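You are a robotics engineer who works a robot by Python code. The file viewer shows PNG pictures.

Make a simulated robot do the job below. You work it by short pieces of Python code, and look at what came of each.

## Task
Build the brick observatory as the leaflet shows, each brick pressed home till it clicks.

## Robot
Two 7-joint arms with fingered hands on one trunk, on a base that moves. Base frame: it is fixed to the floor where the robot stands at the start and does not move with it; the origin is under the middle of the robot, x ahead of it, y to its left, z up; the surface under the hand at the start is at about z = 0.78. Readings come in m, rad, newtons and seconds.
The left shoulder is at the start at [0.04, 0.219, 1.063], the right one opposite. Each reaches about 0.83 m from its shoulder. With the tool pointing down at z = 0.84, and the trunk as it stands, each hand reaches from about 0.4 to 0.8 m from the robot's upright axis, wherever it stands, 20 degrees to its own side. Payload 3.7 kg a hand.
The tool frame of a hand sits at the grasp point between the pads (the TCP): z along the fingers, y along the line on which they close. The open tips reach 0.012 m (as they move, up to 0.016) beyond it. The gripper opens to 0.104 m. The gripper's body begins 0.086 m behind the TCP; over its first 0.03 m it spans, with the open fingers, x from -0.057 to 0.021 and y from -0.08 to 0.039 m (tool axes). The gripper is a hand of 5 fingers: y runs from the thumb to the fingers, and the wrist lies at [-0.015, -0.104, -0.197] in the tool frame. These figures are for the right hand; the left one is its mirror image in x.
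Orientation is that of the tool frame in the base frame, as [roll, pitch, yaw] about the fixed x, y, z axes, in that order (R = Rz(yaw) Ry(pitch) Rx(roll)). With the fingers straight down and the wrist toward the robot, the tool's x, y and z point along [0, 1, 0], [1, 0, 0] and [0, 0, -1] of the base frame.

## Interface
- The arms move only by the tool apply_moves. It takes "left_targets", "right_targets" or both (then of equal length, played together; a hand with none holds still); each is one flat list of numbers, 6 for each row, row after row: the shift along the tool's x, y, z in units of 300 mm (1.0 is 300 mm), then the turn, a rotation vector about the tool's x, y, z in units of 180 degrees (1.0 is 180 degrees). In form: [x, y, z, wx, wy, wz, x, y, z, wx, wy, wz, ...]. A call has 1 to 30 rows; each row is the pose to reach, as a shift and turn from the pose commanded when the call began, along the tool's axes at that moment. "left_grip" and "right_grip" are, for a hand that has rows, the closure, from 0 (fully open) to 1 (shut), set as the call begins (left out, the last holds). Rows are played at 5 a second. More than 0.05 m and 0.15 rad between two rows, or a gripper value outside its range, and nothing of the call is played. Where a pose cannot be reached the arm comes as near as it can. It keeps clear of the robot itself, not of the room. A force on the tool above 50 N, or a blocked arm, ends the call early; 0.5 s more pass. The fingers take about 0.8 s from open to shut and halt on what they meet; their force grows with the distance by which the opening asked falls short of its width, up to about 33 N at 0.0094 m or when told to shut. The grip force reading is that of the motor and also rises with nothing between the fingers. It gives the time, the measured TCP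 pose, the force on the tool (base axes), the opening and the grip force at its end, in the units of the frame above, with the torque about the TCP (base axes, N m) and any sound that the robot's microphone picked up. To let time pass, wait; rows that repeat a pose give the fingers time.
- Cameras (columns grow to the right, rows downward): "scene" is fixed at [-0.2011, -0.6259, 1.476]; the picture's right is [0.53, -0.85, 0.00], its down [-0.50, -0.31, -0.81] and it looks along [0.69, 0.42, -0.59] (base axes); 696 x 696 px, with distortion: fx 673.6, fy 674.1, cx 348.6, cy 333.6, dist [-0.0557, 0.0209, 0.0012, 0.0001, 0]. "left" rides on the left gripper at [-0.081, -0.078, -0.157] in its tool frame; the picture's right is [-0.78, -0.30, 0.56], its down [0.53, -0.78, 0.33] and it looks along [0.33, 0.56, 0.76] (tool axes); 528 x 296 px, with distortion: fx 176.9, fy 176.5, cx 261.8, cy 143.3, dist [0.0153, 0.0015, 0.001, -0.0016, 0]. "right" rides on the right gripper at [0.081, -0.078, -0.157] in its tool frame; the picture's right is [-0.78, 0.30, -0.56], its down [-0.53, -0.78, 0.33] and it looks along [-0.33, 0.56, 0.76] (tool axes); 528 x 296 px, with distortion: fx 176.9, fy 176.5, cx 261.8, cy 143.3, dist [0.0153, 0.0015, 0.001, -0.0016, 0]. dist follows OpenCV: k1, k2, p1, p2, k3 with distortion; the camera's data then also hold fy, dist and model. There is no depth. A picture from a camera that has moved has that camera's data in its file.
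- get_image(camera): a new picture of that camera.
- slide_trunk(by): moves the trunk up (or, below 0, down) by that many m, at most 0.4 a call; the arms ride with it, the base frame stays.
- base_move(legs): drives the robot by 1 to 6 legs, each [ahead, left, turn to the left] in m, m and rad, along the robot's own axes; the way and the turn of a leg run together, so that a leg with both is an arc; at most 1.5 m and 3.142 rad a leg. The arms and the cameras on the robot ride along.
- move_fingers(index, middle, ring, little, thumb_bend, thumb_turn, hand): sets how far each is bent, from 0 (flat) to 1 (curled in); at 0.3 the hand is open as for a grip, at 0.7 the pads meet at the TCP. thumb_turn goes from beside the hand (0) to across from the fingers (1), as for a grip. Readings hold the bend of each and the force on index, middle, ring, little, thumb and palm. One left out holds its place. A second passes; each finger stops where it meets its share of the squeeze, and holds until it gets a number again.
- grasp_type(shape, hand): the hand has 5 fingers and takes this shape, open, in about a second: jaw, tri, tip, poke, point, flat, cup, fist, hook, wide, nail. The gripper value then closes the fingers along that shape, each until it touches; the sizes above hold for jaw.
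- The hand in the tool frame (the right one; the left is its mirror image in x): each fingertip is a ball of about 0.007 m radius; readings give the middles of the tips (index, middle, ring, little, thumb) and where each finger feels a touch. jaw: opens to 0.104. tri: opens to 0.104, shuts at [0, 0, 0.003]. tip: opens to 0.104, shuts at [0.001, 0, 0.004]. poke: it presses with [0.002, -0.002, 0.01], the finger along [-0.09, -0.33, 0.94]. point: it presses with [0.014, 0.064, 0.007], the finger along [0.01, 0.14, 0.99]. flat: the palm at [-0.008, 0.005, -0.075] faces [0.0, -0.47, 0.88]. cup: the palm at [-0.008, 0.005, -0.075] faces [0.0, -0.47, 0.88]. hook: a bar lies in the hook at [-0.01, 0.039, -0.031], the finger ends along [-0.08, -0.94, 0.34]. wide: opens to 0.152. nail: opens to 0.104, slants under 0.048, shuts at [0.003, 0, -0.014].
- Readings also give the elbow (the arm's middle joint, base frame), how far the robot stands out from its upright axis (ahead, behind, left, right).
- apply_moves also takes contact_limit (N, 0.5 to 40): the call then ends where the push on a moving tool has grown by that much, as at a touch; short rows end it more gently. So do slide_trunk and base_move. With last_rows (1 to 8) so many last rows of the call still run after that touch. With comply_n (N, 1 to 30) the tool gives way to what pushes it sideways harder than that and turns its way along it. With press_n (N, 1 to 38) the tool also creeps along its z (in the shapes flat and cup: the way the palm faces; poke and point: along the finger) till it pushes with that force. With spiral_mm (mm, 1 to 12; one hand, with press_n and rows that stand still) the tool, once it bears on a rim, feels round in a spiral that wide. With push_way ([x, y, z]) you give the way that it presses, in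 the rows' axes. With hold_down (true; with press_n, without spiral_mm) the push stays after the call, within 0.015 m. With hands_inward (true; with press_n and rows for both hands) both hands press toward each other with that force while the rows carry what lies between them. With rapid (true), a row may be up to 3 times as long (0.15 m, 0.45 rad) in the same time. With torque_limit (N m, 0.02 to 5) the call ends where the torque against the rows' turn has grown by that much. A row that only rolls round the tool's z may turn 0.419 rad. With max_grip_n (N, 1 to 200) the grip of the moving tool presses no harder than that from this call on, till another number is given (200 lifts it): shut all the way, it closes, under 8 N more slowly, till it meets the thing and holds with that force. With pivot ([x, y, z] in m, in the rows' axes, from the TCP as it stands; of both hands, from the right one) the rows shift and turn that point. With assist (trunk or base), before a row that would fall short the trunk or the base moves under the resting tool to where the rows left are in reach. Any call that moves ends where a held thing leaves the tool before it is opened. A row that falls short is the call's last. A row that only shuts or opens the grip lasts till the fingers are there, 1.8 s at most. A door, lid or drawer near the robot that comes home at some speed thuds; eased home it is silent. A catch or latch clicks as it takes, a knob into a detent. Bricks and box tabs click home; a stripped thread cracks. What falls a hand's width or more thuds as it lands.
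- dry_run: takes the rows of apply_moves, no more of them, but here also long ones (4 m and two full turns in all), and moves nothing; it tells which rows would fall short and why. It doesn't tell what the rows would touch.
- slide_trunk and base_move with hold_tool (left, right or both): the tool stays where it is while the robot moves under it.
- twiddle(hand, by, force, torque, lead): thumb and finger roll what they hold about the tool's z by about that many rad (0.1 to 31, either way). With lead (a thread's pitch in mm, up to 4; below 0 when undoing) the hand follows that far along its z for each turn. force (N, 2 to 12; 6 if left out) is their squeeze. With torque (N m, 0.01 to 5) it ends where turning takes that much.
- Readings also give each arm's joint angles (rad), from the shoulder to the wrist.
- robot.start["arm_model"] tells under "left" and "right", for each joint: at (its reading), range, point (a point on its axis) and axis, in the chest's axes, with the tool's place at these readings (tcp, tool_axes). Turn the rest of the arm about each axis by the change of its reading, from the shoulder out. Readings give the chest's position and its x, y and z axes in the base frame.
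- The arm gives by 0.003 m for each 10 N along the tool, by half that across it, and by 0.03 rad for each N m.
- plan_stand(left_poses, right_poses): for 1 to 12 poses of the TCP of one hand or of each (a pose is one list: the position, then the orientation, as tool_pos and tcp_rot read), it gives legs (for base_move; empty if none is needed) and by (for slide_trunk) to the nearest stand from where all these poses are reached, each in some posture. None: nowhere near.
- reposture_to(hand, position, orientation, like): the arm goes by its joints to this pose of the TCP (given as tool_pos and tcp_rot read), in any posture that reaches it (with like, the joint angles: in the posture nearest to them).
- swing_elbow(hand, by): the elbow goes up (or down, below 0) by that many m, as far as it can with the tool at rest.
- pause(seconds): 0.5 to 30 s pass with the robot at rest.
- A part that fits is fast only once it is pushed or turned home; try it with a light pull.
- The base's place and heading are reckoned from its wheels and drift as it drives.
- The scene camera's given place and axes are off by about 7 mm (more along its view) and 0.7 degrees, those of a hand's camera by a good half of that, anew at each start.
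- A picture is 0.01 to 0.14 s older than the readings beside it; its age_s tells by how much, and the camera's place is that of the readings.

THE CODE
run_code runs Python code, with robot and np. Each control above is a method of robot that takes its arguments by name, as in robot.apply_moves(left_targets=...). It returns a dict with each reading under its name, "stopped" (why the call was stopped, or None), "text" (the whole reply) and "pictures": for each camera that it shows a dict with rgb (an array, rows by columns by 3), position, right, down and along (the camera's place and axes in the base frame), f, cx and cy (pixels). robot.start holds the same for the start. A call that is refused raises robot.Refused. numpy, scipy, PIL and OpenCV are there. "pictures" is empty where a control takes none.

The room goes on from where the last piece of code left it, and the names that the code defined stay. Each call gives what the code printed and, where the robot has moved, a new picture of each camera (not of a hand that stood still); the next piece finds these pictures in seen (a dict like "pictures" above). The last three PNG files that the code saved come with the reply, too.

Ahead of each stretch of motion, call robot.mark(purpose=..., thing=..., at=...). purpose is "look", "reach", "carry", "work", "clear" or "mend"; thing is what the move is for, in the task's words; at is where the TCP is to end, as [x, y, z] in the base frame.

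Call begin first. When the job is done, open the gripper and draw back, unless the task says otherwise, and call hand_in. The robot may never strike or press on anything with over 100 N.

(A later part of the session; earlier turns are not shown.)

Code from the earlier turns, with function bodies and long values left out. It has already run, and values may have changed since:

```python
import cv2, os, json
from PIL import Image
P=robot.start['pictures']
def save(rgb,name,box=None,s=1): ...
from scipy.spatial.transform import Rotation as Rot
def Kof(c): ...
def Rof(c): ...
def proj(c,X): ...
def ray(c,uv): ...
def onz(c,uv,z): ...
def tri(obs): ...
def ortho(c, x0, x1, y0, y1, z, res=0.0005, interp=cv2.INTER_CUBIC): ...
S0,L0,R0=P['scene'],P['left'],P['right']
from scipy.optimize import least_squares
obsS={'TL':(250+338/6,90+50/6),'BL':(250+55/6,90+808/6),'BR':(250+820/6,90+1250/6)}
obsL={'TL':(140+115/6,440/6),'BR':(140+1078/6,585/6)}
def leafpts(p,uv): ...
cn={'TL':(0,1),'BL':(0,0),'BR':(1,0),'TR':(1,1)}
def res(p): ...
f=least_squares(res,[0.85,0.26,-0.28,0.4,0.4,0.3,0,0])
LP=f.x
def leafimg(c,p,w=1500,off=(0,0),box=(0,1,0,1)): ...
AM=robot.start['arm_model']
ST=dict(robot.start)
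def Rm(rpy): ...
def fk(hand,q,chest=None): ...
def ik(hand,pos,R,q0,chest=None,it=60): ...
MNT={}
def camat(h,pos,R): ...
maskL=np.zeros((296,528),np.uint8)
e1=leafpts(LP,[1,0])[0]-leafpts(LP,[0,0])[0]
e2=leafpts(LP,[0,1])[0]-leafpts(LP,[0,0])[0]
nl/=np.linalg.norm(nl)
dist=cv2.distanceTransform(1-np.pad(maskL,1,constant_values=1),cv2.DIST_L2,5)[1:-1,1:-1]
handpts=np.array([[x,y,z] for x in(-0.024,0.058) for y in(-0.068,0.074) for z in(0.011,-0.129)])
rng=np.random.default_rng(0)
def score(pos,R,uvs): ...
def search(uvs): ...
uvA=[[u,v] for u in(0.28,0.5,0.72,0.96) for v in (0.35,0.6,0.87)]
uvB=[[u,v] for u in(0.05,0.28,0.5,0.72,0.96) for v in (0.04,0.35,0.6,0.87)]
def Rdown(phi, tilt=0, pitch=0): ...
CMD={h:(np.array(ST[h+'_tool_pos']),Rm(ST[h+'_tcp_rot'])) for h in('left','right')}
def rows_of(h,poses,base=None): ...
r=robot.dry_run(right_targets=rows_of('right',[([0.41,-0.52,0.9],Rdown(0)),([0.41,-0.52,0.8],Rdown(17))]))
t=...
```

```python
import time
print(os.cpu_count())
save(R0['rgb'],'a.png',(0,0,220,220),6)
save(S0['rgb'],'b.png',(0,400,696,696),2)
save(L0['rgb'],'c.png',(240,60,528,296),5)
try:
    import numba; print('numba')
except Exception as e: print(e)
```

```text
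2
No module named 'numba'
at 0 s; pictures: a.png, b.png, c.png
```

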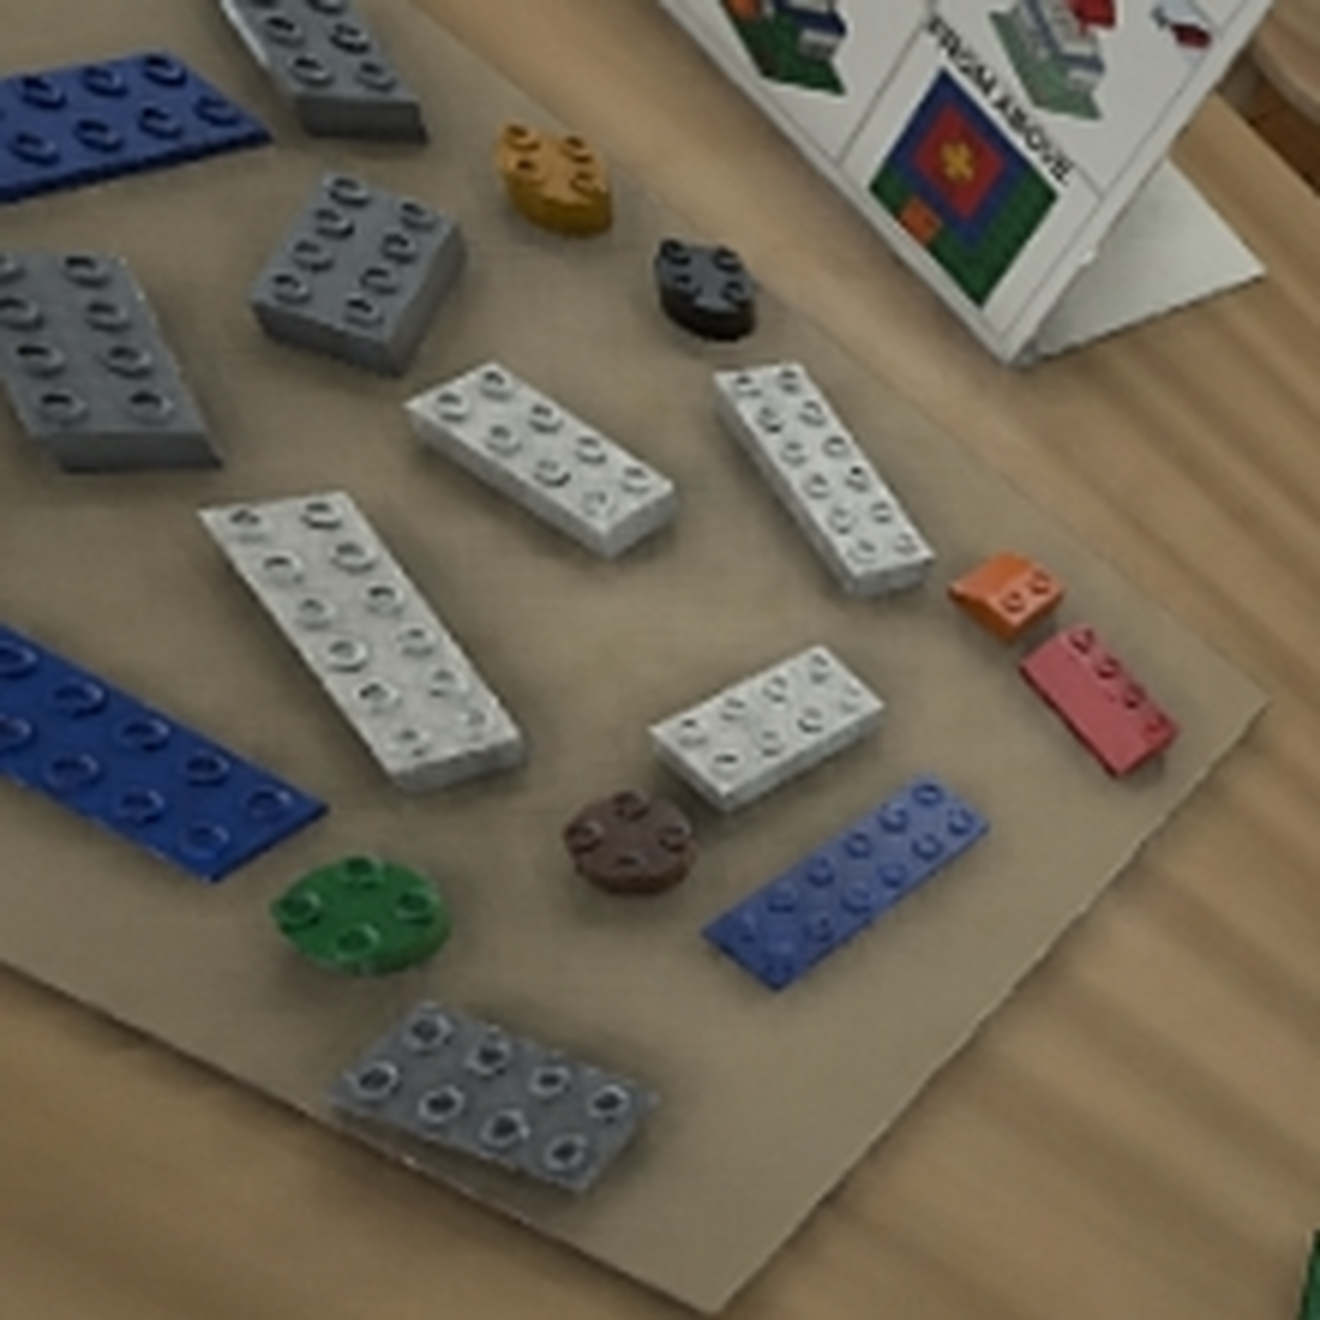

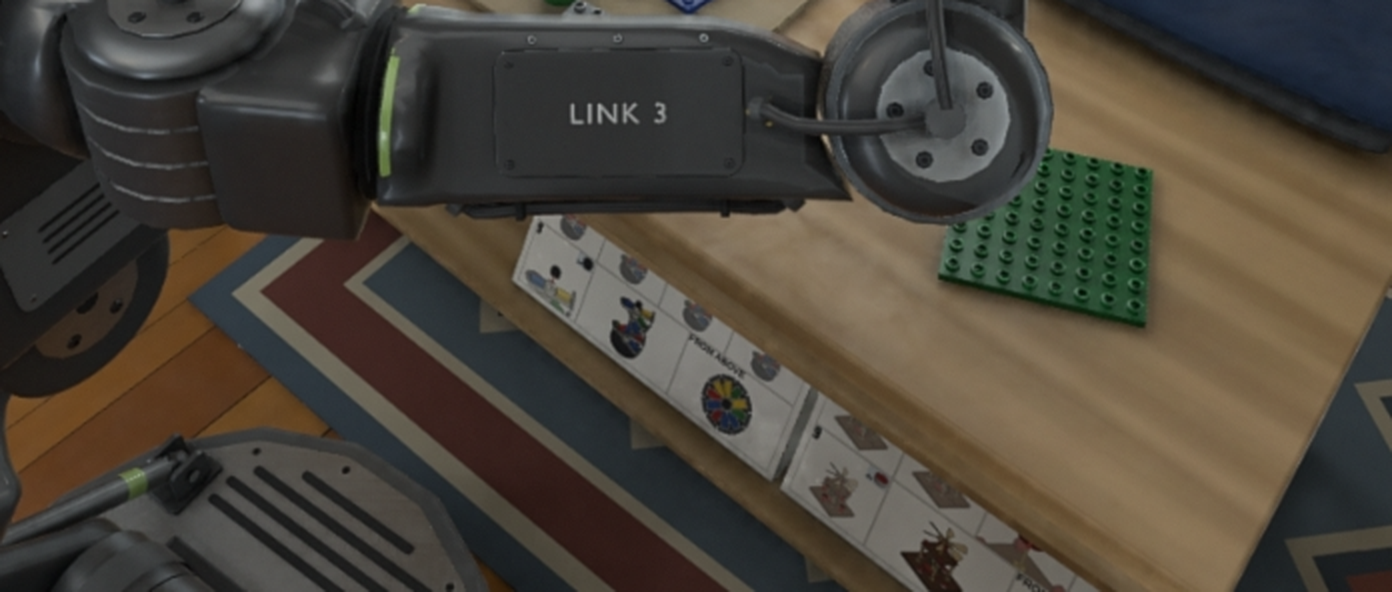

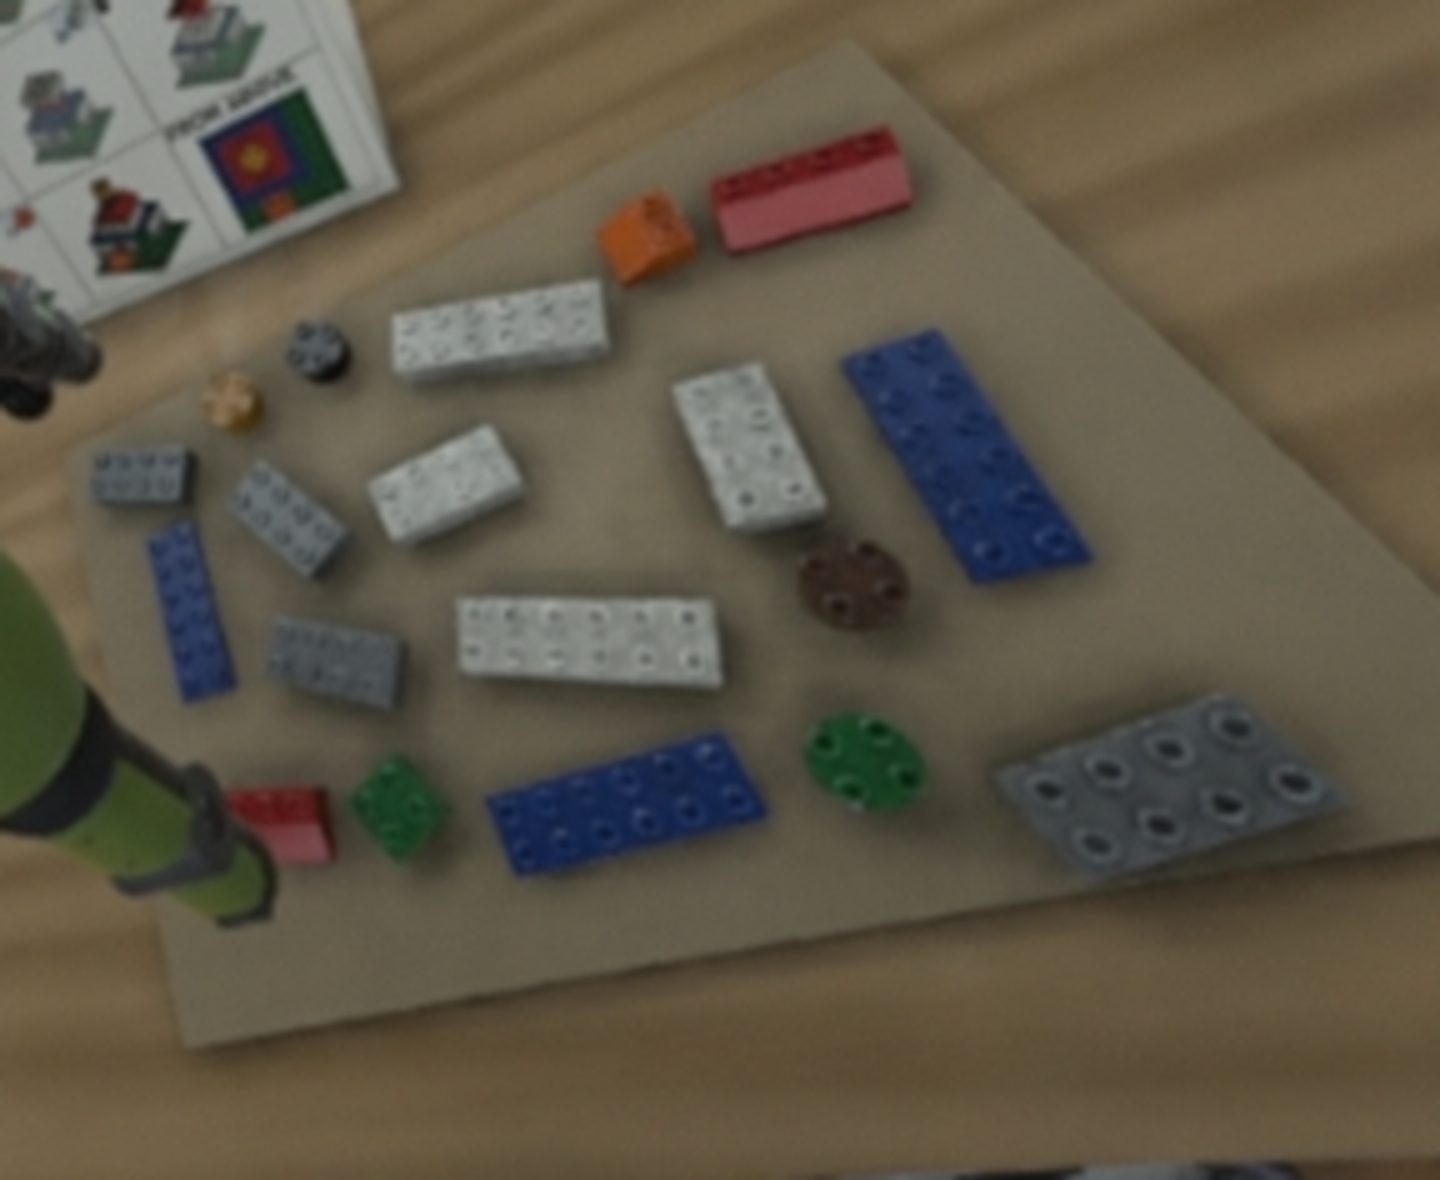

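```python
src='''
import numpy as np, cv2
from scipy.spatial.transform import Rotation as Rot
from PIL import Image
G=dict(p=0.016,H=0.0192,hp=0.0064,hb=0.0064,rs=0.0047,hs=0.0042,ri=0.003,lip=0.0035,gap=0.0001,dh=0.0035)
def Kof(c): return np.array([[c['f'],0,c['cx']],[0,c['fy'],c['cy']],[0,0,1.]])
def Rof(c):
    R=np.array([c['right'],c['down'],c['along']],float)
    U,_,Vt=np.linalg.svd(R); return U@Vt
def proj(c,X):
    X=np.atleast_2d(np.array(X,float)); Xc=(X-c['position'])@Rof(c).T
    z=np.maximum(Xc[:,2],1e-3); x=Xc[:,0]/z; y=Xc[:,1]/z; k1,k2,p1,p2,k3=c['dist']; r2=x*x+y*y
    f=1+k1*r2+k2*r2*r2
    return np.c_[(x*f+2*p1*x*y+p2*(r2+2*x*x))*c['f']+c['cx'],(y*f+p1*(r2+2*y*y)+2*p2*x*y)*c['fy']+c['cy']]
def undist(c,uv):
    x0=(uv[:,0]-c['cx'])/c['f']; y0=(uv[:,1]-c['cy'])/c['fy']; x=x0.copy(); y=y0.copy(); k1,k2,p1,p2,k3=c['dist']
    for _ in range(8):
        r2=x*x+y*y; f=1+k1*r2+k2*r2*r2
        x,y=(x0-2*p1*x*y-p2*(r2+2*x*x))/f,(y0-p1*(r2+2*y*y)-2*p2*x*y)/f
    return np.c_[x,y,np.ones(len(x))]
# kind: (type,nx,ny); local frame at the bottom centre, long side along x; a slope falls toward -y
def height(k): return G['hp'] if k[0]=='plate' else G['hb'] if k[0]=='base' else G['H']
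def studs(k):
    t,nx,ny=k; p=G['p']
    return np.array([[(i-(nx-1)/2)*p,(j-(ny-1)/2)*p,height(k)] for i in range(nx) for j in range(ny) if t!='slope' or j==1])
def corners(k,top=0):
    a=k[1]*G['p']/2;b=k[2]*G['p']/2
    return np.array([[x,y,z] for z in(0,height(k)+top) for x,y in((-a,-b),(a,-b),(a,b),(-a,b))])
def cast(k,o,d):
    t,nx,ny=k; p=G['p']; h=height(k); a=nx*p/2-G['gap']; b=ny*p/2-G['gap']; n=len(d)
    dx,dy,dz=[np.where(np.abs(v)<1e-7,np.float32(1e-7),v) for v in d.T]; o=o.astype(np.float32)
    tin=np.full(n,-1e3,np.float32); tout=np.full(n,1e3,np.float32); cl=np.zeros(n,np.int16)
    pl=[((0,0,1),h,1),((0,0,-1),0,2)]
    if t!='round':
        pl+=[((1,0,0),a,2),((-1,0,0),a,3),((0,1,0),b,4),((0,-1,0),b,5)]
        if t=='slope':
            v=np.array([0,-(h-G['lip']),b]); v/=np.linalg.norm(v); pl.append((tuple(v),v[2]*h,6))
    for nn,dd,c in pl:
        den=np.float32(nn[0])*dx+np.float32(nn[1])*dy+np.float32(nn[2])*dz; tt=np.float32(dd-np.dot(nn,o))/den
        m=(den<0)&(tt>tin); tin=np.where(m,tt,tin); cl[m]=c
        tout=np.where(den>0,np.minimum(tout,tt),tout)
    A=dx*dx+dy*dy
    if t=='round':
        B=o[0]*dx+o[1]*dy; D=B*B-A*np.float32(o[0]**2+o[1]**2-a*a); s=np.sqrt(np.maximum(D,0))
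        t0=(-B-s)/A; t1=(-B+s)/A; m=t0>tin; tin=np.where(m,t0,tin); cl[m]=7; tout=np.where(D>0,np.minimum(tout,t1),-1e3)
    hit=(tin<tout)&(tin>0); T=np.where(hit,tin,np.float32(1e3)); cl[~hit]=0
    cx=np.zeros(n,np.float32); cy=np.zeros(n,np.float32)
    tt=np.float32(h+G['hs']-o[2])/dz; tb=np.float32(h-o[2])/dz
    for te in (tb,tt):
        i=np.clip(np.round((o[0]+te*dx)/p+(nx-1)/2),0,nx-1); j=np.clip(np.round((o[1]+te*dy)/p+(ny-1)/2),1 if t=='slope' else 0,ny-1)
        sx=((i-(nx-1)/2)*p).astype(np.float32); sy=((j-(ny-1)/2)*p).astype(np.float32)
        ox=o[0]-sx; oy=o[1]-sy; tc=-(ox*dx+oy*dy)/A; r2=(ox+tc*dx)**2+(oy+tc*dy)**2
        s=np.sqrt(np.maximum(G['rs']**2-r2,0)/A); t0=tc-s; t1=tc+s
        ti=np.maximum(t0,tt); m=(r2<G['rs']**2)&(ti<np.minimum(t1,tb))&(ti<T+0.0)&(dz<0)
        c=np.where(t0>tt,9,8).astype(np.int16)
        hole=(c==8)&((ox+tt*dx)**2+(oy+tt*dy)**2<G['ri']**2)
        te2=tc+np.sqrt(np.maximum(G['ri']**2-r2,0)/A); tf=np.float32(h+G['hs']-G['dh']-o[2])/dz
        c[hole]=np.where(te2<tf,10,11)[hole]; ti=np.where(hole,np.minimum(te2,tf),ti)
        T=np.where(m,ti,T); cl[m]=c[m]; cx[m]=sx[m]; cy[m]=sy[m]
    return T,cl,cx,cy
class View:
    def __init__(s,c,parts,margin=5,S=3,sig=None,mask=None,occ=(),bg=True,roi=None):
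        # parts: list of (kind,pos,R,colour key) in the frame of the camera dict
        s.c=c; s.S=S; H,W=c['rgb'].shape[:2]
        s.sig=sig if sig is not None else c.get('sig',0.6)
        m=np.zeros((H,W),np.uint8)
        for k,p,R,_ in (parts if roi is None else roi):
            X=corners(k,G['hs'])
            if k[0]=='round': X=np.array([[0.016*np.cos(a),0.016*np.sin(a),z] for a in np.arange(16)*np.pi/8 for z in(0,G['H']+G['hs'])])
            cv2.fillConvexPoly(m,cv2.convexHull(np.round(np.clip(proj(c,X@R.T+p),-2000,2000)).astype(np.int32)),1)
        m=cv2.dilate(m,cv2.getStructuringElement(cv2.MORPH_ELLIPSE,(2*margin+1,)*2))
        for k,p,R,_ in occ:
            X=corners(k,G['hs']*0.7)
            if k[0]=='round': X=np.array([[0.017*np.cos(a),0.017*np.sin(a),z] for a in np.arange(16)*np.pi/8 for z in(0,G['H']+G['hs'])])
            mm=np.zeros_like(m); cv2.fillConvexPoly(mm,cv2.convexHull(np.round(np.clip(proj(c,X@R.T+p),-2000,2000)).astype(np.int32)),1)
            m[cv2.dilate(mm,np.ones((3,3),np.uint8))>0]=0
        if mask is not None: m[mask>0]=0
        m[:2]=0;m[-2:]=0;m[:,:2]=0;m[:,-2:]=0
        ys,xs=np.nonzero(m); s.n=len(ys)
        if s.n<30: return
        s.box=(max(xs.min()-3,0),max(ys.min()-3,0),min(xs.max()+4,W),min(ys.max()+4,H)); x0,y0,x1,y1=s.box
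        s.m=m[y0:y1,x0:x1]>0; s.h,s.w=s.m.shape
        s.I=(c['rgb'][y0:y1,x0:x1].astype(np.float32)/255)[s.m]
        U,V=np.meshgrid(x0+(np.arange(s.w*S)+.5)/S-.5,y0+(np.arange(s.h*S)+.5)/S-.5)
        rg=np.random.default_rng(1); s.U=U;s.V=V
        s.dc=undist(c,np.c_[U.ravel(),V.ravel()]+rg.uniform(-.5,.5,(U.size,2))/S).astype(np.float32).reshape(s.h*S,s.w*S,3)
        s.pix=((np.arange(s.h*S)//S)[:,None]*s.w+(np.arange(s.w*S)//S)[None,:])
        u,v=np.meshgrid(np.linspace(-1,1,s.w),np.linspace(-1,1,s.h)); s.u=u.astype(np.float32); s.v=v.astype(np.float32)
        s.keys=None
    def basis(s,parts):
        S=s.S; sh=s.pix.shape; T=np.full(sh,1e3,np.float32); CL=np.zeros(sh,np.int16); ID=np.full(sh,-1,np.int16)
        AN=np.zeros(sh,np.float32); Z=np.zeros(sh,np.float32); Rc=Rof(s.c); x0,y0=s.box[:2]; cols={}
        for n,(k,p,R,col) in enumerate(parts):
            q=proj(s.c,corners(k,G['hs'])@R.T+p); lo=np.clip(np.floor((q.min(0)-[x0,y0]-2)*S),0,sh[::-1]).astype(int); hi=np.clip(np.ceil((q.max(0)-[x0,y0]+3)*S),0,sh[::-1]).astype(int)
            if (hi<=lo).any(): continue
            sl=(slice(lo[1],hi[1]),slice(lo[0],hi[0])); dc=s.dc[sl]; ss=dc.shape[:2]
            d=dc.reshape(-1,3)@(Rc@R).astype(np.float32); o=R.T@(s.c['position']-p)
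            t,cl,cx,cy=cast(k,o,d); m=(t<T[sl].ravel())&(cl>0); tm=t[m]; dm=d[m]
            an=np.arctan2(o[1]+tm*dm[:,1]-cy[m],o[0]+tm*dm[:,0]-cx[m])
            m2=m.reshape(ss); T[sl][m2]=tm; CL[sl][m2]=cl[m]; ID[sl][m2]=n; AN[sl][m2]=an; Z[sl][m2]=(o[2]+tm*dm[:,2])/height(k)
        s.ID=ID; s.CL=CL
        F={}; N=s.h*s.w; key=(ID.astype(np.int32)*16+CL).ravel(); pix=s.pix.ravel(); an=AN.ravel(); z=Z.ravel()
        order=np.argsort(key,kind='stable'); ks,st=np.unique(key[order],return_index=True); st=np.r_[st,len(key)]
        for kk,a,b in zip(ks,st[:-1],st[1:]):
            ix=order[a:b]; px=pix[ix]
            def acc(w=None): return (np.bincount(px,w,N)/S/S).astype(np.float32).reshape(s.h,s.w)
            f=acc(); c=kk%16
            if kk<0:
                F['bg']=f; F['bgu']=f*s.u; F['bgv']=f*s.v
                for g in (2,5): F['ao%d'%g]=f*cv2.GaussianBlur(1-f,(0,0),g)
                g=cv2.GaussianBlur(1-f,(0,0),3); F['aou']=f*np.gradient(g,axis=1)*5; F['aov']=f*np.gradient(g,axis=0)*5
                continue
            F[(kk,0)]=f
            if c in(1,6): F[(kk,1)]=f*s.u; F[(kk,2)]=f*s.v
            if c in(2,3,4,5,7): F[(kk,3)]=acc(z[ix]-.5)
            if c in(7,9,10,8):
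                F[(kk,4)]=acc(np.cos(an[ix])); F[(kk,5)]=acc(np.sin(an[ix]))
            if c in(7,9): F[(kk,6)]=acc(np.cos(2*an[ix])); F[(kk,7)]=acc(np.sin(2*an[ix]))
        if s.keys is None: s.keys=list(F)
        B=np.zeros((s.n,len(s.keys)),np.float32)
        for i,kk in enumerate(s.keys):
            if kk in F: B[:,i]=cv2.GaussianBlur(F[kk],(0,0),s.sig)[s.m]
        return B
    def solve(s,B,sc=0.05,w=None):
        w=np.ones(s.n) if w is None else w; B=B.astype(float)
        for it in range(4):
            M=np.linalg.inv((B*w[:,None]).T@B+0.01*np.eye(B.shape[1])); C=M@((B*w[:,None]).T@s.I)
            r=s.I-B@C; e=(r*r).mean(1)
            if it<3: w=1/(1+e/sc**2)**1.5
        return C,r,w,M,float(np.log1p(e/sc**2).mean())
    def show(s,parts,z=5):
        B=s.basis(parts); C,r,w,M,cost=s.solve(B); x0,y0,x1,y1=s.box
        a=s.c['rgb'][y0:y1,x0:x1].copy(); b=np.zeros_like(a); b[s.m]=np.clip(B@C*255,0,255)
        a=cv2.resize(a,None,fx=z,fy=z,interpolation=cv2.INTER_CUBIC); b=cv2.resize(b,None,fx=z,fy=z,interpolation=cv2.INTER_CUBIC)
        for k,p,R,_ in parts:
            for q in proj(s.c,(studs(k)+[0,0,G['hs']])@R.T+p):
                cv2.circle(a,tuple(np.round(((q-[x0,y0]+.5)*z-.5)*16).astype(int).tolist()),20,(255,0,255),-1,cv2.LINE_AA,4)
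        return np.hstack([a,b])
def fit(views,mk,x0,steps,iters=8,prior=None,sc=0.05,verbose=False):
    # mk(x) -> list (one per view) of parts
    x=np.array(x0,float); steps=np.array(steps,float); n=len(x)
    for it in range(iters):
        Hs=np.zeros((n,n)); g=np.zeros(n); cost=0; sol=[]
        for v,ps in zip(views,mk(x)):
            v.keys=None; B=v.basis(ps); sol.append((B,)+v.solve(B,sc)); cost+=sol[-1][-1]/len(views)
        Js=[[] for v in views]
        for i in range(n):
            e=np.zeros(n); e[i]=steps[i]
            Bp=[v.basis(ps) for v,ps in zip(views,mk(x+e))]; Bm=[v.basis(ps) for v,ps in zip(views,mk(x-e))]
            for a,(B,C,r,w,M,_) in enumerate(sol):
                J=(Bp[a]-Bm[a])@C/2; J=J-B@(M@((B*w[:,None]).T@J)); Js[a].append((J*np.sqrt(w)[:,None]).ravel())
        for a,(B,C,r,w,M,_) in enumerate(sol):
            J=np.array(Js[a]).T; rr=(r*np.sqrt(w)[:,None]).ravel(); s2=(rr*rr).mean()*9
            Hs+=J.T@J/s2; g+=J.T@rr/s2
        if prior is not None:
            mu,sd=prior; W=(steps/np.array(sd))**2; Hs+=np.diag(W); g+=W*(np.array(mu)-x)/steps
        dx=np.linalg.solve(Hs+1e-3*np.eye(n),g); dx*=min(1.5 if it<iters-2 else 1,4/max(np.abs(dx).max(),1e-9)); x=x+dx*steps
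        if verbose: print(it,cost,x)
        if np.abs(dx).max()<0.08: break
    mk(x)
    return x,np.sqrt(np.diag(np.linalg.inv(Hs+1e-3*np.eye(n))))*steps,cost
def Rz(a): return Rot.from_rotvec([0,0,a]).as_matrix()
def sheet(ims,name,W=1500):
    rows=[];cur=[];w=0
    for i in ims:
        if cur and w+i.shape[1]>W: rows.append(cur);cur=[];w=0
        cur.append(i);w+=i.shape[1]+4
    rows.append(cur); W=max(sum(i.shape[1]+4 for i in r) for r in rows)
    out=np.full((sum(max(i.shape[0] for i in r)+4 for r in rows),W,3),255,np.uint8);y=0
    for r in rows:
        x=0
        for i in r: out[y:y+i.shape[0],x:x+i.shape[1]]=i; x+=i.shape[1]+4
        y+=max(i.shape[0] for i in r)+4
    Image.fromarray(out).save(name)
'''
open('bk.py','w').write(src)
import sys; sys.path.insert(0,'.')
import bk; from bk import G,View,fit,Rz,sheet,proj,studs,corners,height
# first guesses, read off the left camera's top view (0.7 mm a pixel)
def px2xy(u,v,z):
    X=np.array([0.75-v*0.0007,0.2-u*0.0007,0.79]); c=L0['position']; return c+(X-c)*(z-c[2])/(0.79-c[2])
def hd(u0,v0,u1,v1): return np.arctan2(-(u1-u0),-(v1-v0))
B24=('brick',4,2);B26=('brick',6,2);B22=('brick',2,2);PL=('plate',6,2);RD=('round',2,2);S4=('slope',4,2);S2=('slope',2,2);BASE=('base',8,8)
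init={'g1':(B24,537,512,hd(490,513,585,512)),'g2':(B24,212,296,hd(175,272,250,320)),'g3':(B24,228,180,hd(210,137,246,224)),'g4':(B24,124,74,hd(85,52,163,97)),
'w6a':(B26,364,353,hd(303,320,426,387)),'w6b':(B26,433,137,hd(370,105,493,168)),'w4a':(B24,507,292,hd(520,250,494,337)),'w4b':(B24,343,222,hd(296,219,392,225)),
'p1':(PL,580,348,hd(595,282,566,416)),'p2':(PL,330,443,hd(263,436,398,450)),'p3':(PL,123,208,hd(132,140,115,278)),
'brown':(RD,499,385,0.6),'ground':(RD,449,465,0.15),'gsq':(B22,209,398,0.35),'black':(RD,314,66,0.6),'gold':(RD,229,62,0.2),
'r1':(S4,629,170,hd(595,133,682,158)),'r2':(S4,115,372,hd(80,345,165,370)),'or':(S2,544,140,np.radians(178))}
BR={}
for n,(k,u,v,a) in init.items():
    X=px2xy(u,v,0.781+height(k)); BR[n]=dict(k=k,x=np.array([X[0],X[1],a]))
ZM=0.781
def part(n,x=None,z=None):
    x=BR[n]['x'] if x is None else x
    return (BR[n]['k'],np.array([x[0],x[1],ZM if z is None else z]),Rz(x[2]),n)
def overlay(c,parts,z=3,box=None):
    im=c['rgb']; x0=y0=0
    if box: x0,y0,x1,y1=box; im=im[y0:y1,x0:x1]
    im=cv2.resize(im,None,fx=z,fy=z,interpolation=cv2.INTER_CUBIC)
    f=lambda q:tuple(np.round(np.clip((q-[x0,y0]+.5)*z-.5,-9e3,9e3)*16).astype(int).tolist())
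    for k,p,R,_ in parts:
        if ((p-c['position'])@c['along'])<0.03: continue
        for q in proj(c,(studs(k)+[0,0,G['hs']])@R.T+p): cv2.circle(im,f(q),24,(255,0,255),-1,cv2.LINE_AA,4)
        if k[0]!='round':
            q=proj(c,corners(k)@R.T+p)
            for a in range(4): cv2.line(im,f(q[4+a]),f(q[4+(a+1)%4]),(0,255,255),1,cv2.LINE_AA,4)
    return im
L0['sig']=0.9; R0['sig']=0.5; S0['sig']=0.7
t0=time.time()
for n in BR:
    if n in('black','gold','brown','ground'):
        cs=[]
        for a in np.arange(0,np.pi/2,0.15):
            x=BR[n]['x'].copy(); x[2]=a; v=View(L0,[part(n,x)],4); cs.append((v.solve(v.basis([part(n,x)]))[-1],a))
        BR[n]['x'][2]=min(cs)[1]
    v=View(L0,[part(n)],4,mask=maskL)
    x,sd,cost=fit([v],lambda x:[[part(n,x)]],BR[n]['x'],[0.0007,0.0007,0.03]); BR[n]['x']=x; print(n,x,sd,round(cost,3))
print(time.time()-t0)
Image.fromarray(overlay(L0,[part(n) for n in BR],5,(240,60,528,260))).save('a.png')
Image.fromarray(overlay(R0,[part(n) for n in BR],6,(0,0,220,220))).save('b.png')
Image.fromarray(overlay(S0,[part(n) for n in BR],5,(160,240,450,430))).save('c.png')
```

```text
g1 [ 0.3924 -0.1739 -1.5634] [0.0001 0.0001 0.0023] 0.157
g2 [ 0.5405  0.0485 -2.2493] [0.0002 0.0002 0.007 ] 0.072
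g3 [ 0.6169  0.0382 -2.772 ] [0.0003 0.0002 0.0059] 0.089
g4 [ 0.6897  0.1083 -2.1239] [0.0002 0.0002 0.0071] 0.068
w6a [ 0.5011 -0.0552 -2.0586] [0.0001 0.0001 0.0015] 0.13
w6b [ 0.6492 -0.101  -2.0559] [0.0001 0.0001 0.0027] 0.178
w4a [ 0.5409 -0.1531  2.8681] [0.0001 0.0001 0.0023] 0.179
w4b [ 0.5911 -0.0396 -1.6558] [0.0002 0.0001 0.0041] 0.152
p1 [ 0.507  -0.2069  2.9167] [0.0001 0.0001 0.0012] 0.053
p2 [ 0.4395 -0.0309 -1.6781] [0.0001 0.0001 0.0018] 0.083
p3 [0.6055 0.1158 3.0057] [0.0002 0.0002 0.004 ] 0.13
brown [ 0.4779 -0.1438 -0.116 ] [0.0002 0.0002 0.0204] 0.169
ground [ 0.4243 -0.1124  1.4277] [0.0001 0.0001 0.0068] 0.101
gsq [0.4704 0.0491 0.369 ] [0.0002 0.0003 0.0149] 0.15
black [ 0.6958 -0.0215  0.7687] [0.0003 0.0002 0.0199] 0.095
gold [0.6998 0.0374 0.7748] [0.0003 0.0003 0.0135] 0.065
r1 [ 0.6283 -0.237  -1.9195] [0.0001 0.0001 0.0027] 0.137
r2 [ 0.4863  0.1188 -1.8743] [0.0003 0.0002 0.0118] 0.081
or [ 0.6503 -0.1788  2.9721] [0.0003 0.0004 0.0145] 0.187
6.8918986320495605
at 0 s; pictures: a.png, b.png, c.png
```

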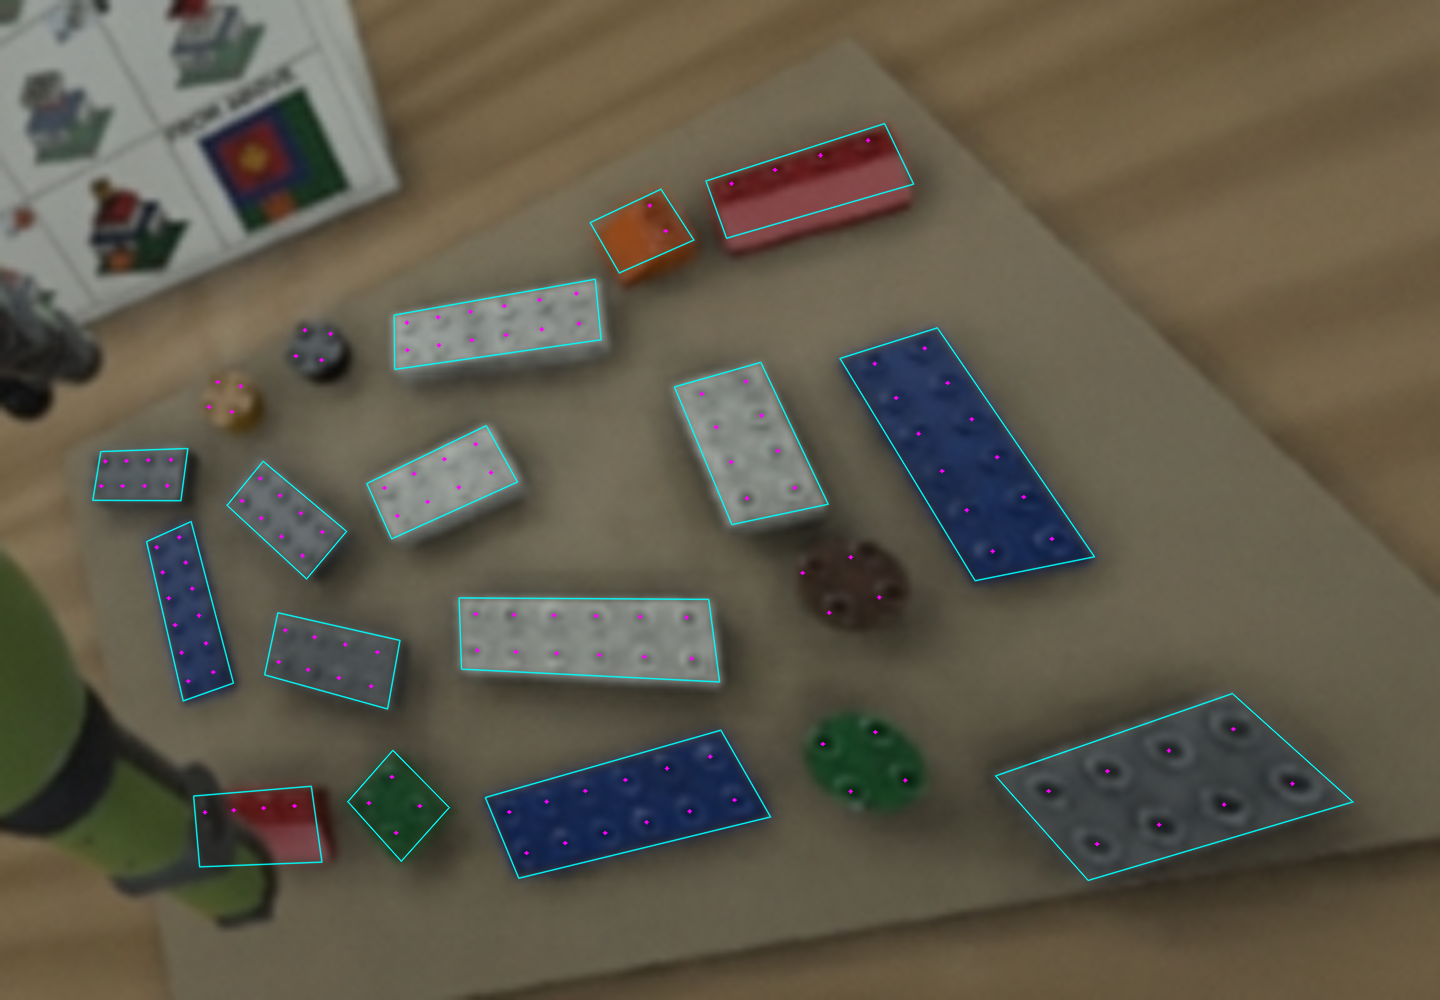

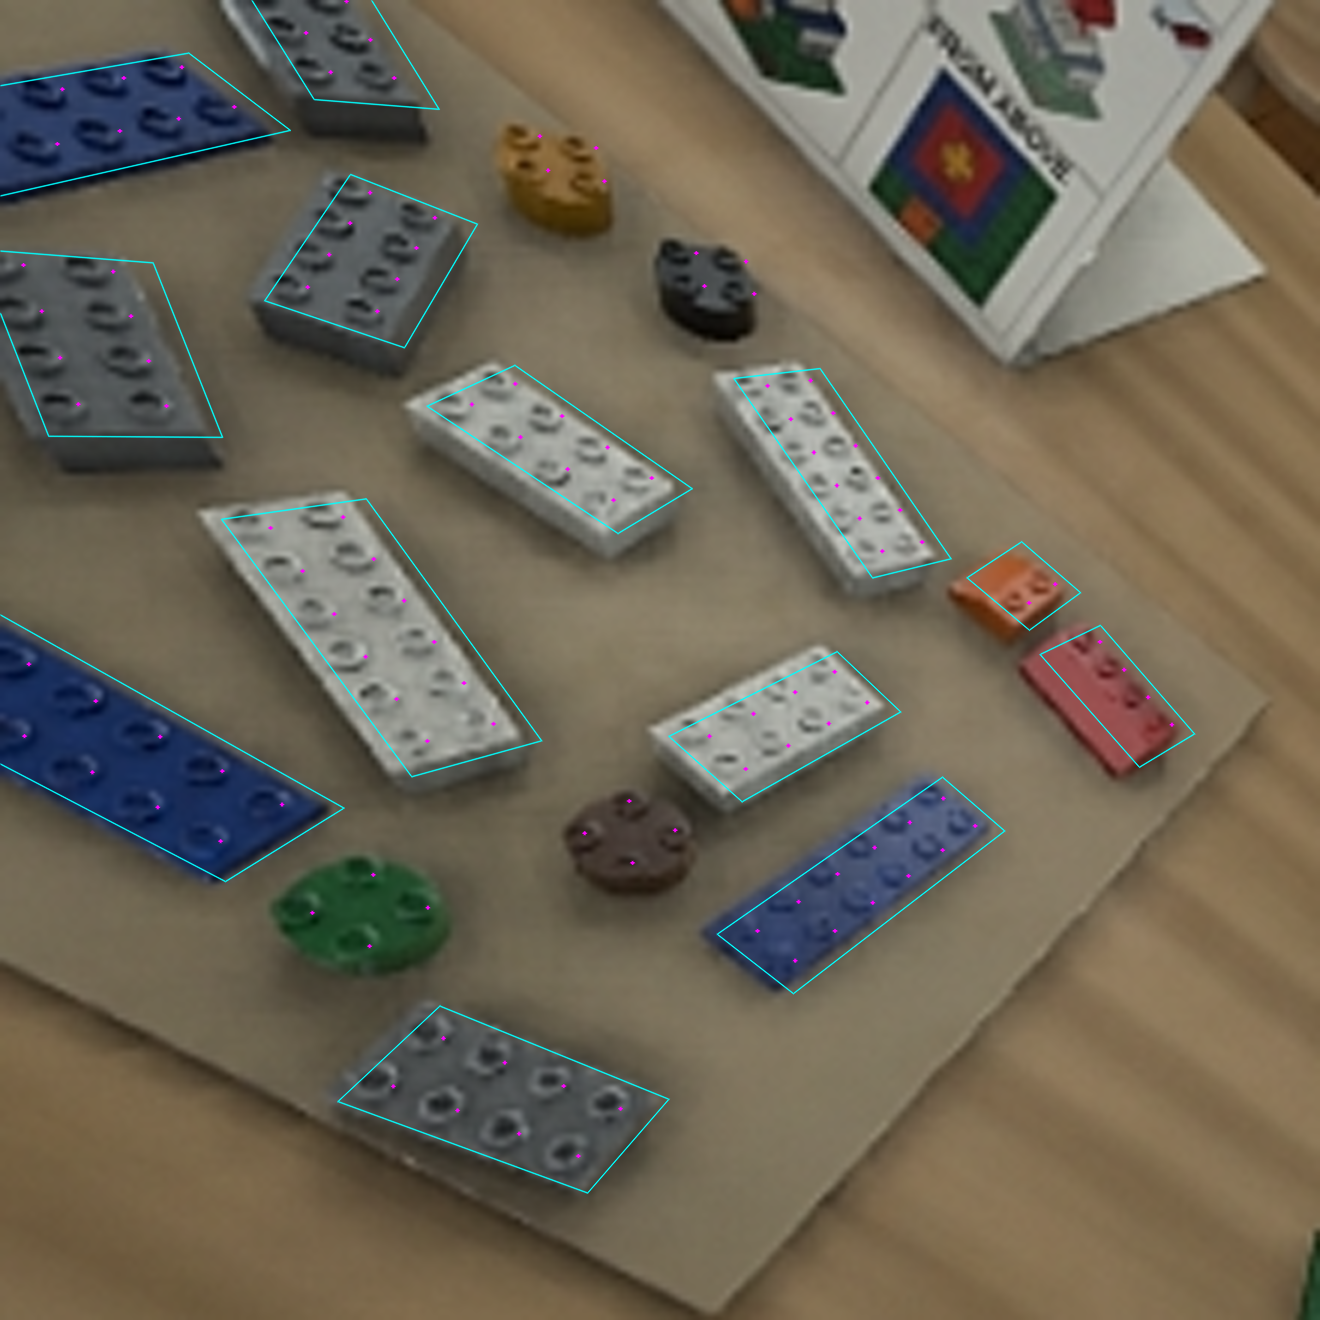

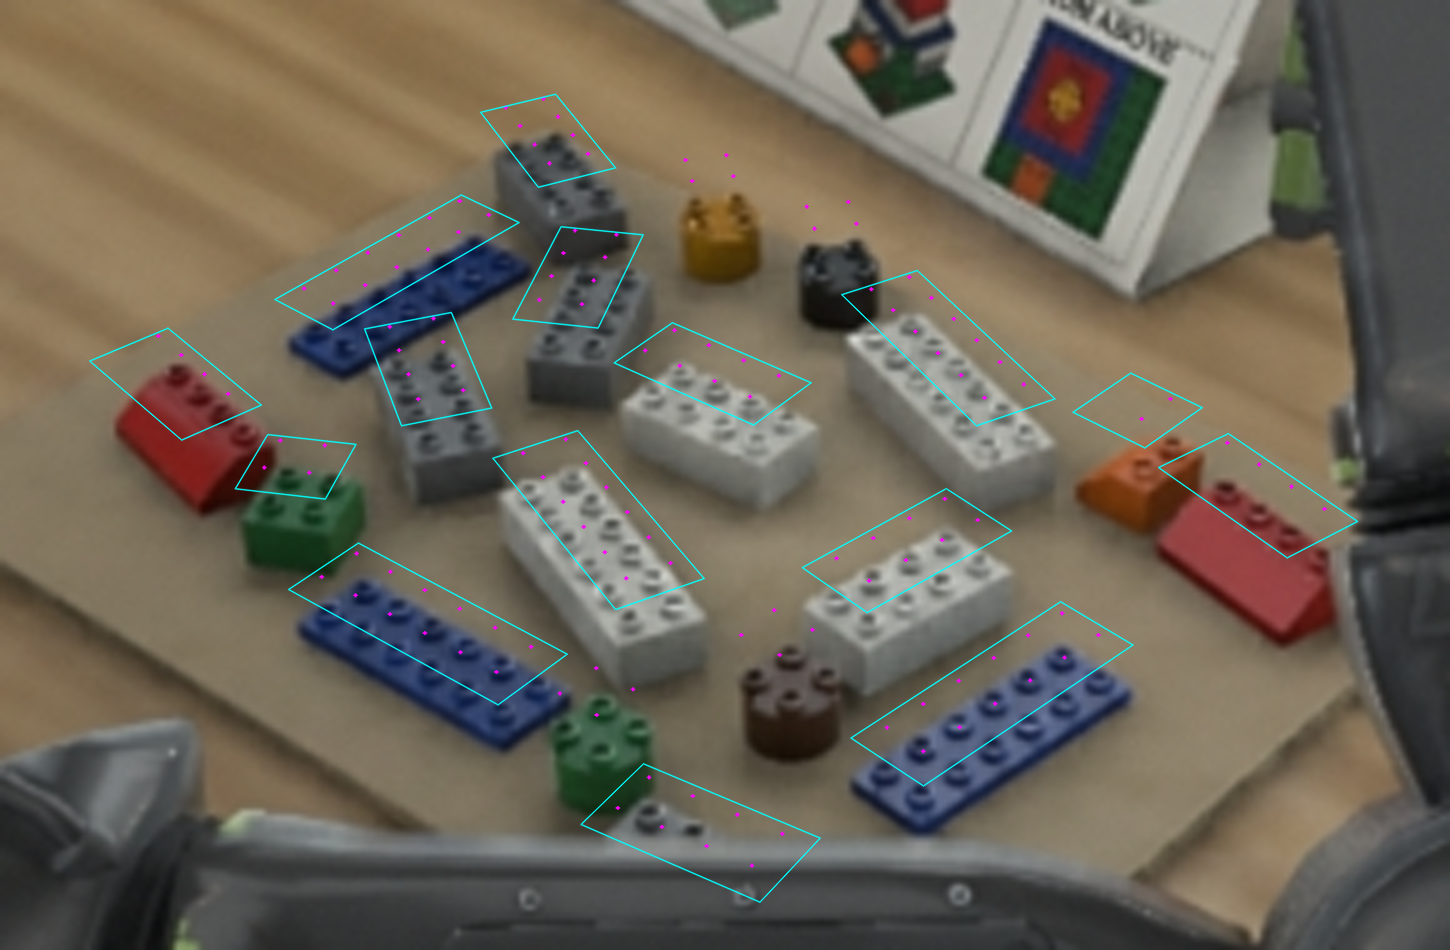

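```python
def camadj(c,d):
    # d: shift (camera axes) and turn (camera axes)
    c=dict(c); R=Rof(c); c['position']=c['position']+R.T@d[:3]; A=Rot.from_rotvec(d[3:6]).as_matrix().T@R
    c['right'],c['down'],c['along']=A; return c
maskR=np.zeros((296,528),np.uint8)
maskS=np.zeros((696,696),np.uint8); cv2.fillPoly(maskS,[np.array([[0,404],[385,405],[428,395],[427,330],[696,330],[696,460],[530,460],[520,500],[470,520],[0,520]])],1)
Sc=dict(S0); Sc['cx']=S0['cx']+2.5; Sc['cy']=S0['cy']+9.5
Rc=dict(R0); Rc['cx']=R0['cx']-2.8; Rc['cy']=R0['cy']-0.7
BR['brown']['x'][:2]+=[0.0003,-0.003]
OBS=[]
def localfit(c,n,mask,x0=None,z=None,margin=4):
    x0=BR[n]['x'] if x0 is None else x0
    occ=[part(m,None,z) for m in BR if m!=n and not BR[m].get('gone') and np.linalg.norm(BR[m]['x'][:2]-x0[:2])<0.13]
    d=lambda p:np.linalg.norm(p[1]-c['position'])
    v=View(c,[part(n,x0,z)],margin,mask=mask,occ=occ)
    if v.n<120: return None
    x,sd,cost=fit([v],lambda x:[[part(n,x,z)]],x0,[0.0007,0.0007,0.03]); return x,sd,cost,v
def keypts(n,x=None,z=None):
    k,p,R,_=part(n,x,z); a=k[1]*0.008*0.7; b=k[2]*0.008*0.7
    return np.array([[sx*a,sy*b,height(k)] for sx in(-1,1) for sy in(-1,1)])@R.T+p
def gather(cams,masks):
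    O=[]
    for ci,(c,mk) in enumerate(zip(cams,masks)):
        for n in BR:
            q=proj(c,keypts(n)); 
            if (q.mean(0)<3).any() or (ci==2 and n=='g1'): continue
            r=localfit(c,n,mk)
            if r: O.append((ci,n,proj(c,keypts(n,r[0]))))
    return O
names=list(BR)
def bundle(O,cams0,d0):
    def res(p):
        cs=[camadj(c,p[6*i:6*i+6]) for i,c in enumerate(cams0)]; z=p[18]; X=p[19:].reshape(-1,3); r=[]
        for ci,n,q in O: r.append((proj(cs[ci],keypts(n,X[names.index(n)],z))-q).ravel()/0.25)
        for i,s in enumerate((0.55,0.55,1)): r.append(p[6*i:6*i+6]/s/np.r_[[0.005]*3,[0.007]*3])
        r.append([(z-0.781)/0.005]); return np.concatenate(r)
    f=least_squares(res,np.r_[d0,ZM,np.array([BR[n]['x'] for n in names]).ravel()],loss='soft_l1',x_scale=0.001)
    return f
cams0=[L0,R0,S0]; masks=[maskL,maskR,maskS]
O=gather([L0,Rc,Sc],masks); d0=np.zeros(18)
for it in range(2):
    f=bundle(O,cams0,d0); d0=f.x[:18]; ZM=f.x[18]
    for n,x in zip(names,f.x[19:].reshape(-1,3)): BR[n]['x']=x
    print(d0.reshape(3,6),ZM,np.median(np.abs(f.fun))*0.25,np.abs(f.fun).max()*.25)
    cams=[camadj(c,d0[6*i:6*i+6]) for i,c in enumerate(cams0)]
    if it==0: O=gather(cams,masks)
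# dimensions
def dimfit(items,keys,steps):
    vs=[];idx=[]
    for ci,n in items:
        occ=[part(m) for m in BR if m!=n and np.linalg.norm(BR[m]['x'][:2]-BR[n]['x'][:2])<0.13]
        vs.append(View(cams[ci],[part(n)],4,mask=masks[ci],occ=occ,S=4))
    ns=sorted({n for _,n in items}); old={k:G[k] for k in keys}
    class PP(list):
        pass
    def mk(x):
        for k,v in zip(keys,x): G[k]=v
        return [[part(n,BR[n]['x']+np.r_[x[len(keys)+2*ns.index(n):][:2],0])] for _,n in items]
    x,sd,c=fit(vs,mk,[G[k] for k in keys]+[0]*2*len(ns),steps+[0.0007]*2*len(ns),iters=5)
    print(dict(zip(keys,np.round(x*1000,2))),sd[:len(keys)]*1000,c)
    return vs,mk(x)
vs,ps=dimfit([(ci,n) for ci in(0,1,2) for n in('w6a','w4a','ground')],['H','hs','rs'],[0.0007,0.0007,0.0004])
ims=[v.show(p) for v,p in zip(vs,ps)]
vs,ps=dimfit([(ci,n) for ci in(0,1,2) for n in('p1','p2')],['hp'],[0.0007])
ims+=[v.show(p) for v,p in zip(vs,ps)]
vs,ps=dimfit([(ci,n) for ci in(0,1,2) for n in('r1','or')],['lip'],[0.0007])
ims+=[v.show(p) for v,p in zip(vs,ps)]
sheet(ims,'a.png')
for n in BR: print(n,BR[n]['x'][:2],round(np.degrees(BR[n]['x'][2]),1))
```

```text
[[-0.0014  0.0009  0.004  -0.0052  0.0033  0.0009]
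 [ 0.0012  0.0009 -0.0008 -0.0034  0.0029  0.0017]
 [ 0.0034 -0.0016 -0.0082  0.0095 -0.0067 -0.0086]] 0.7778735994036998 0.09312237653557531 1.88122978005498
[[-0.0021  0.001   0.0043 -0.0042  0.0051  0.0002]
 [ 0.0014  0.001  -0.0007 -0.0035  0.0031  0.0025]
 [ 0.0044 -0.0006 -0.0085  0.0106 -0.0069 -0.0096]] 0.7783933379631109 0.07930216790624911 2.8339806402913723
{'H': np.float64(19.89), 'hs': np.float64(3.9), 'rs': np.float64(4.74)} [0.0673 0.0815 0.036 ] 0.23146185519839577
{'hp': np.float64(6.55)} [0.0501] 0.14371400634399556
{'lip': np.float64(6.05)} [0.1344] 0.1464724135548523
g1 [ 0.392  -0.1716] -89.5
g2 [0.5394 0.0511] -127.1
g3 [0.6161 0.0405] -157.8
g4 [0.6886 0.1108] -121.4
w6a [ 0.5005 -0.0524] -118.0
w6b [ 0.6475 -0.0985] -117.6
w4a [ 0.5403 -0.1498] 164.2
w4b [ 0.59   -0.0375] -94.6
p1 [ 0.5065 -0.2044] 167.0
p2 [ 0.439  -0.0283] -96.3
p3 [0.6038 0.1173] 171.8
brown [ 0.4779 -0.145 ] -10.3
ground [ 0.4241 -0.1104] 81.5
gsq [0.4697 0.0531] 19.1
black [ 0.6945 -0.0187] 45.3
gold [0.6977 0.0391] 44.6
r1 [ 0.6279 -0.2345] -110.0
r2 [0.4868 0.1209] -109.0
or [ 0.6494 -0.1765] 170.3
at 0 s; pictures: none, as the robot has not moved
```

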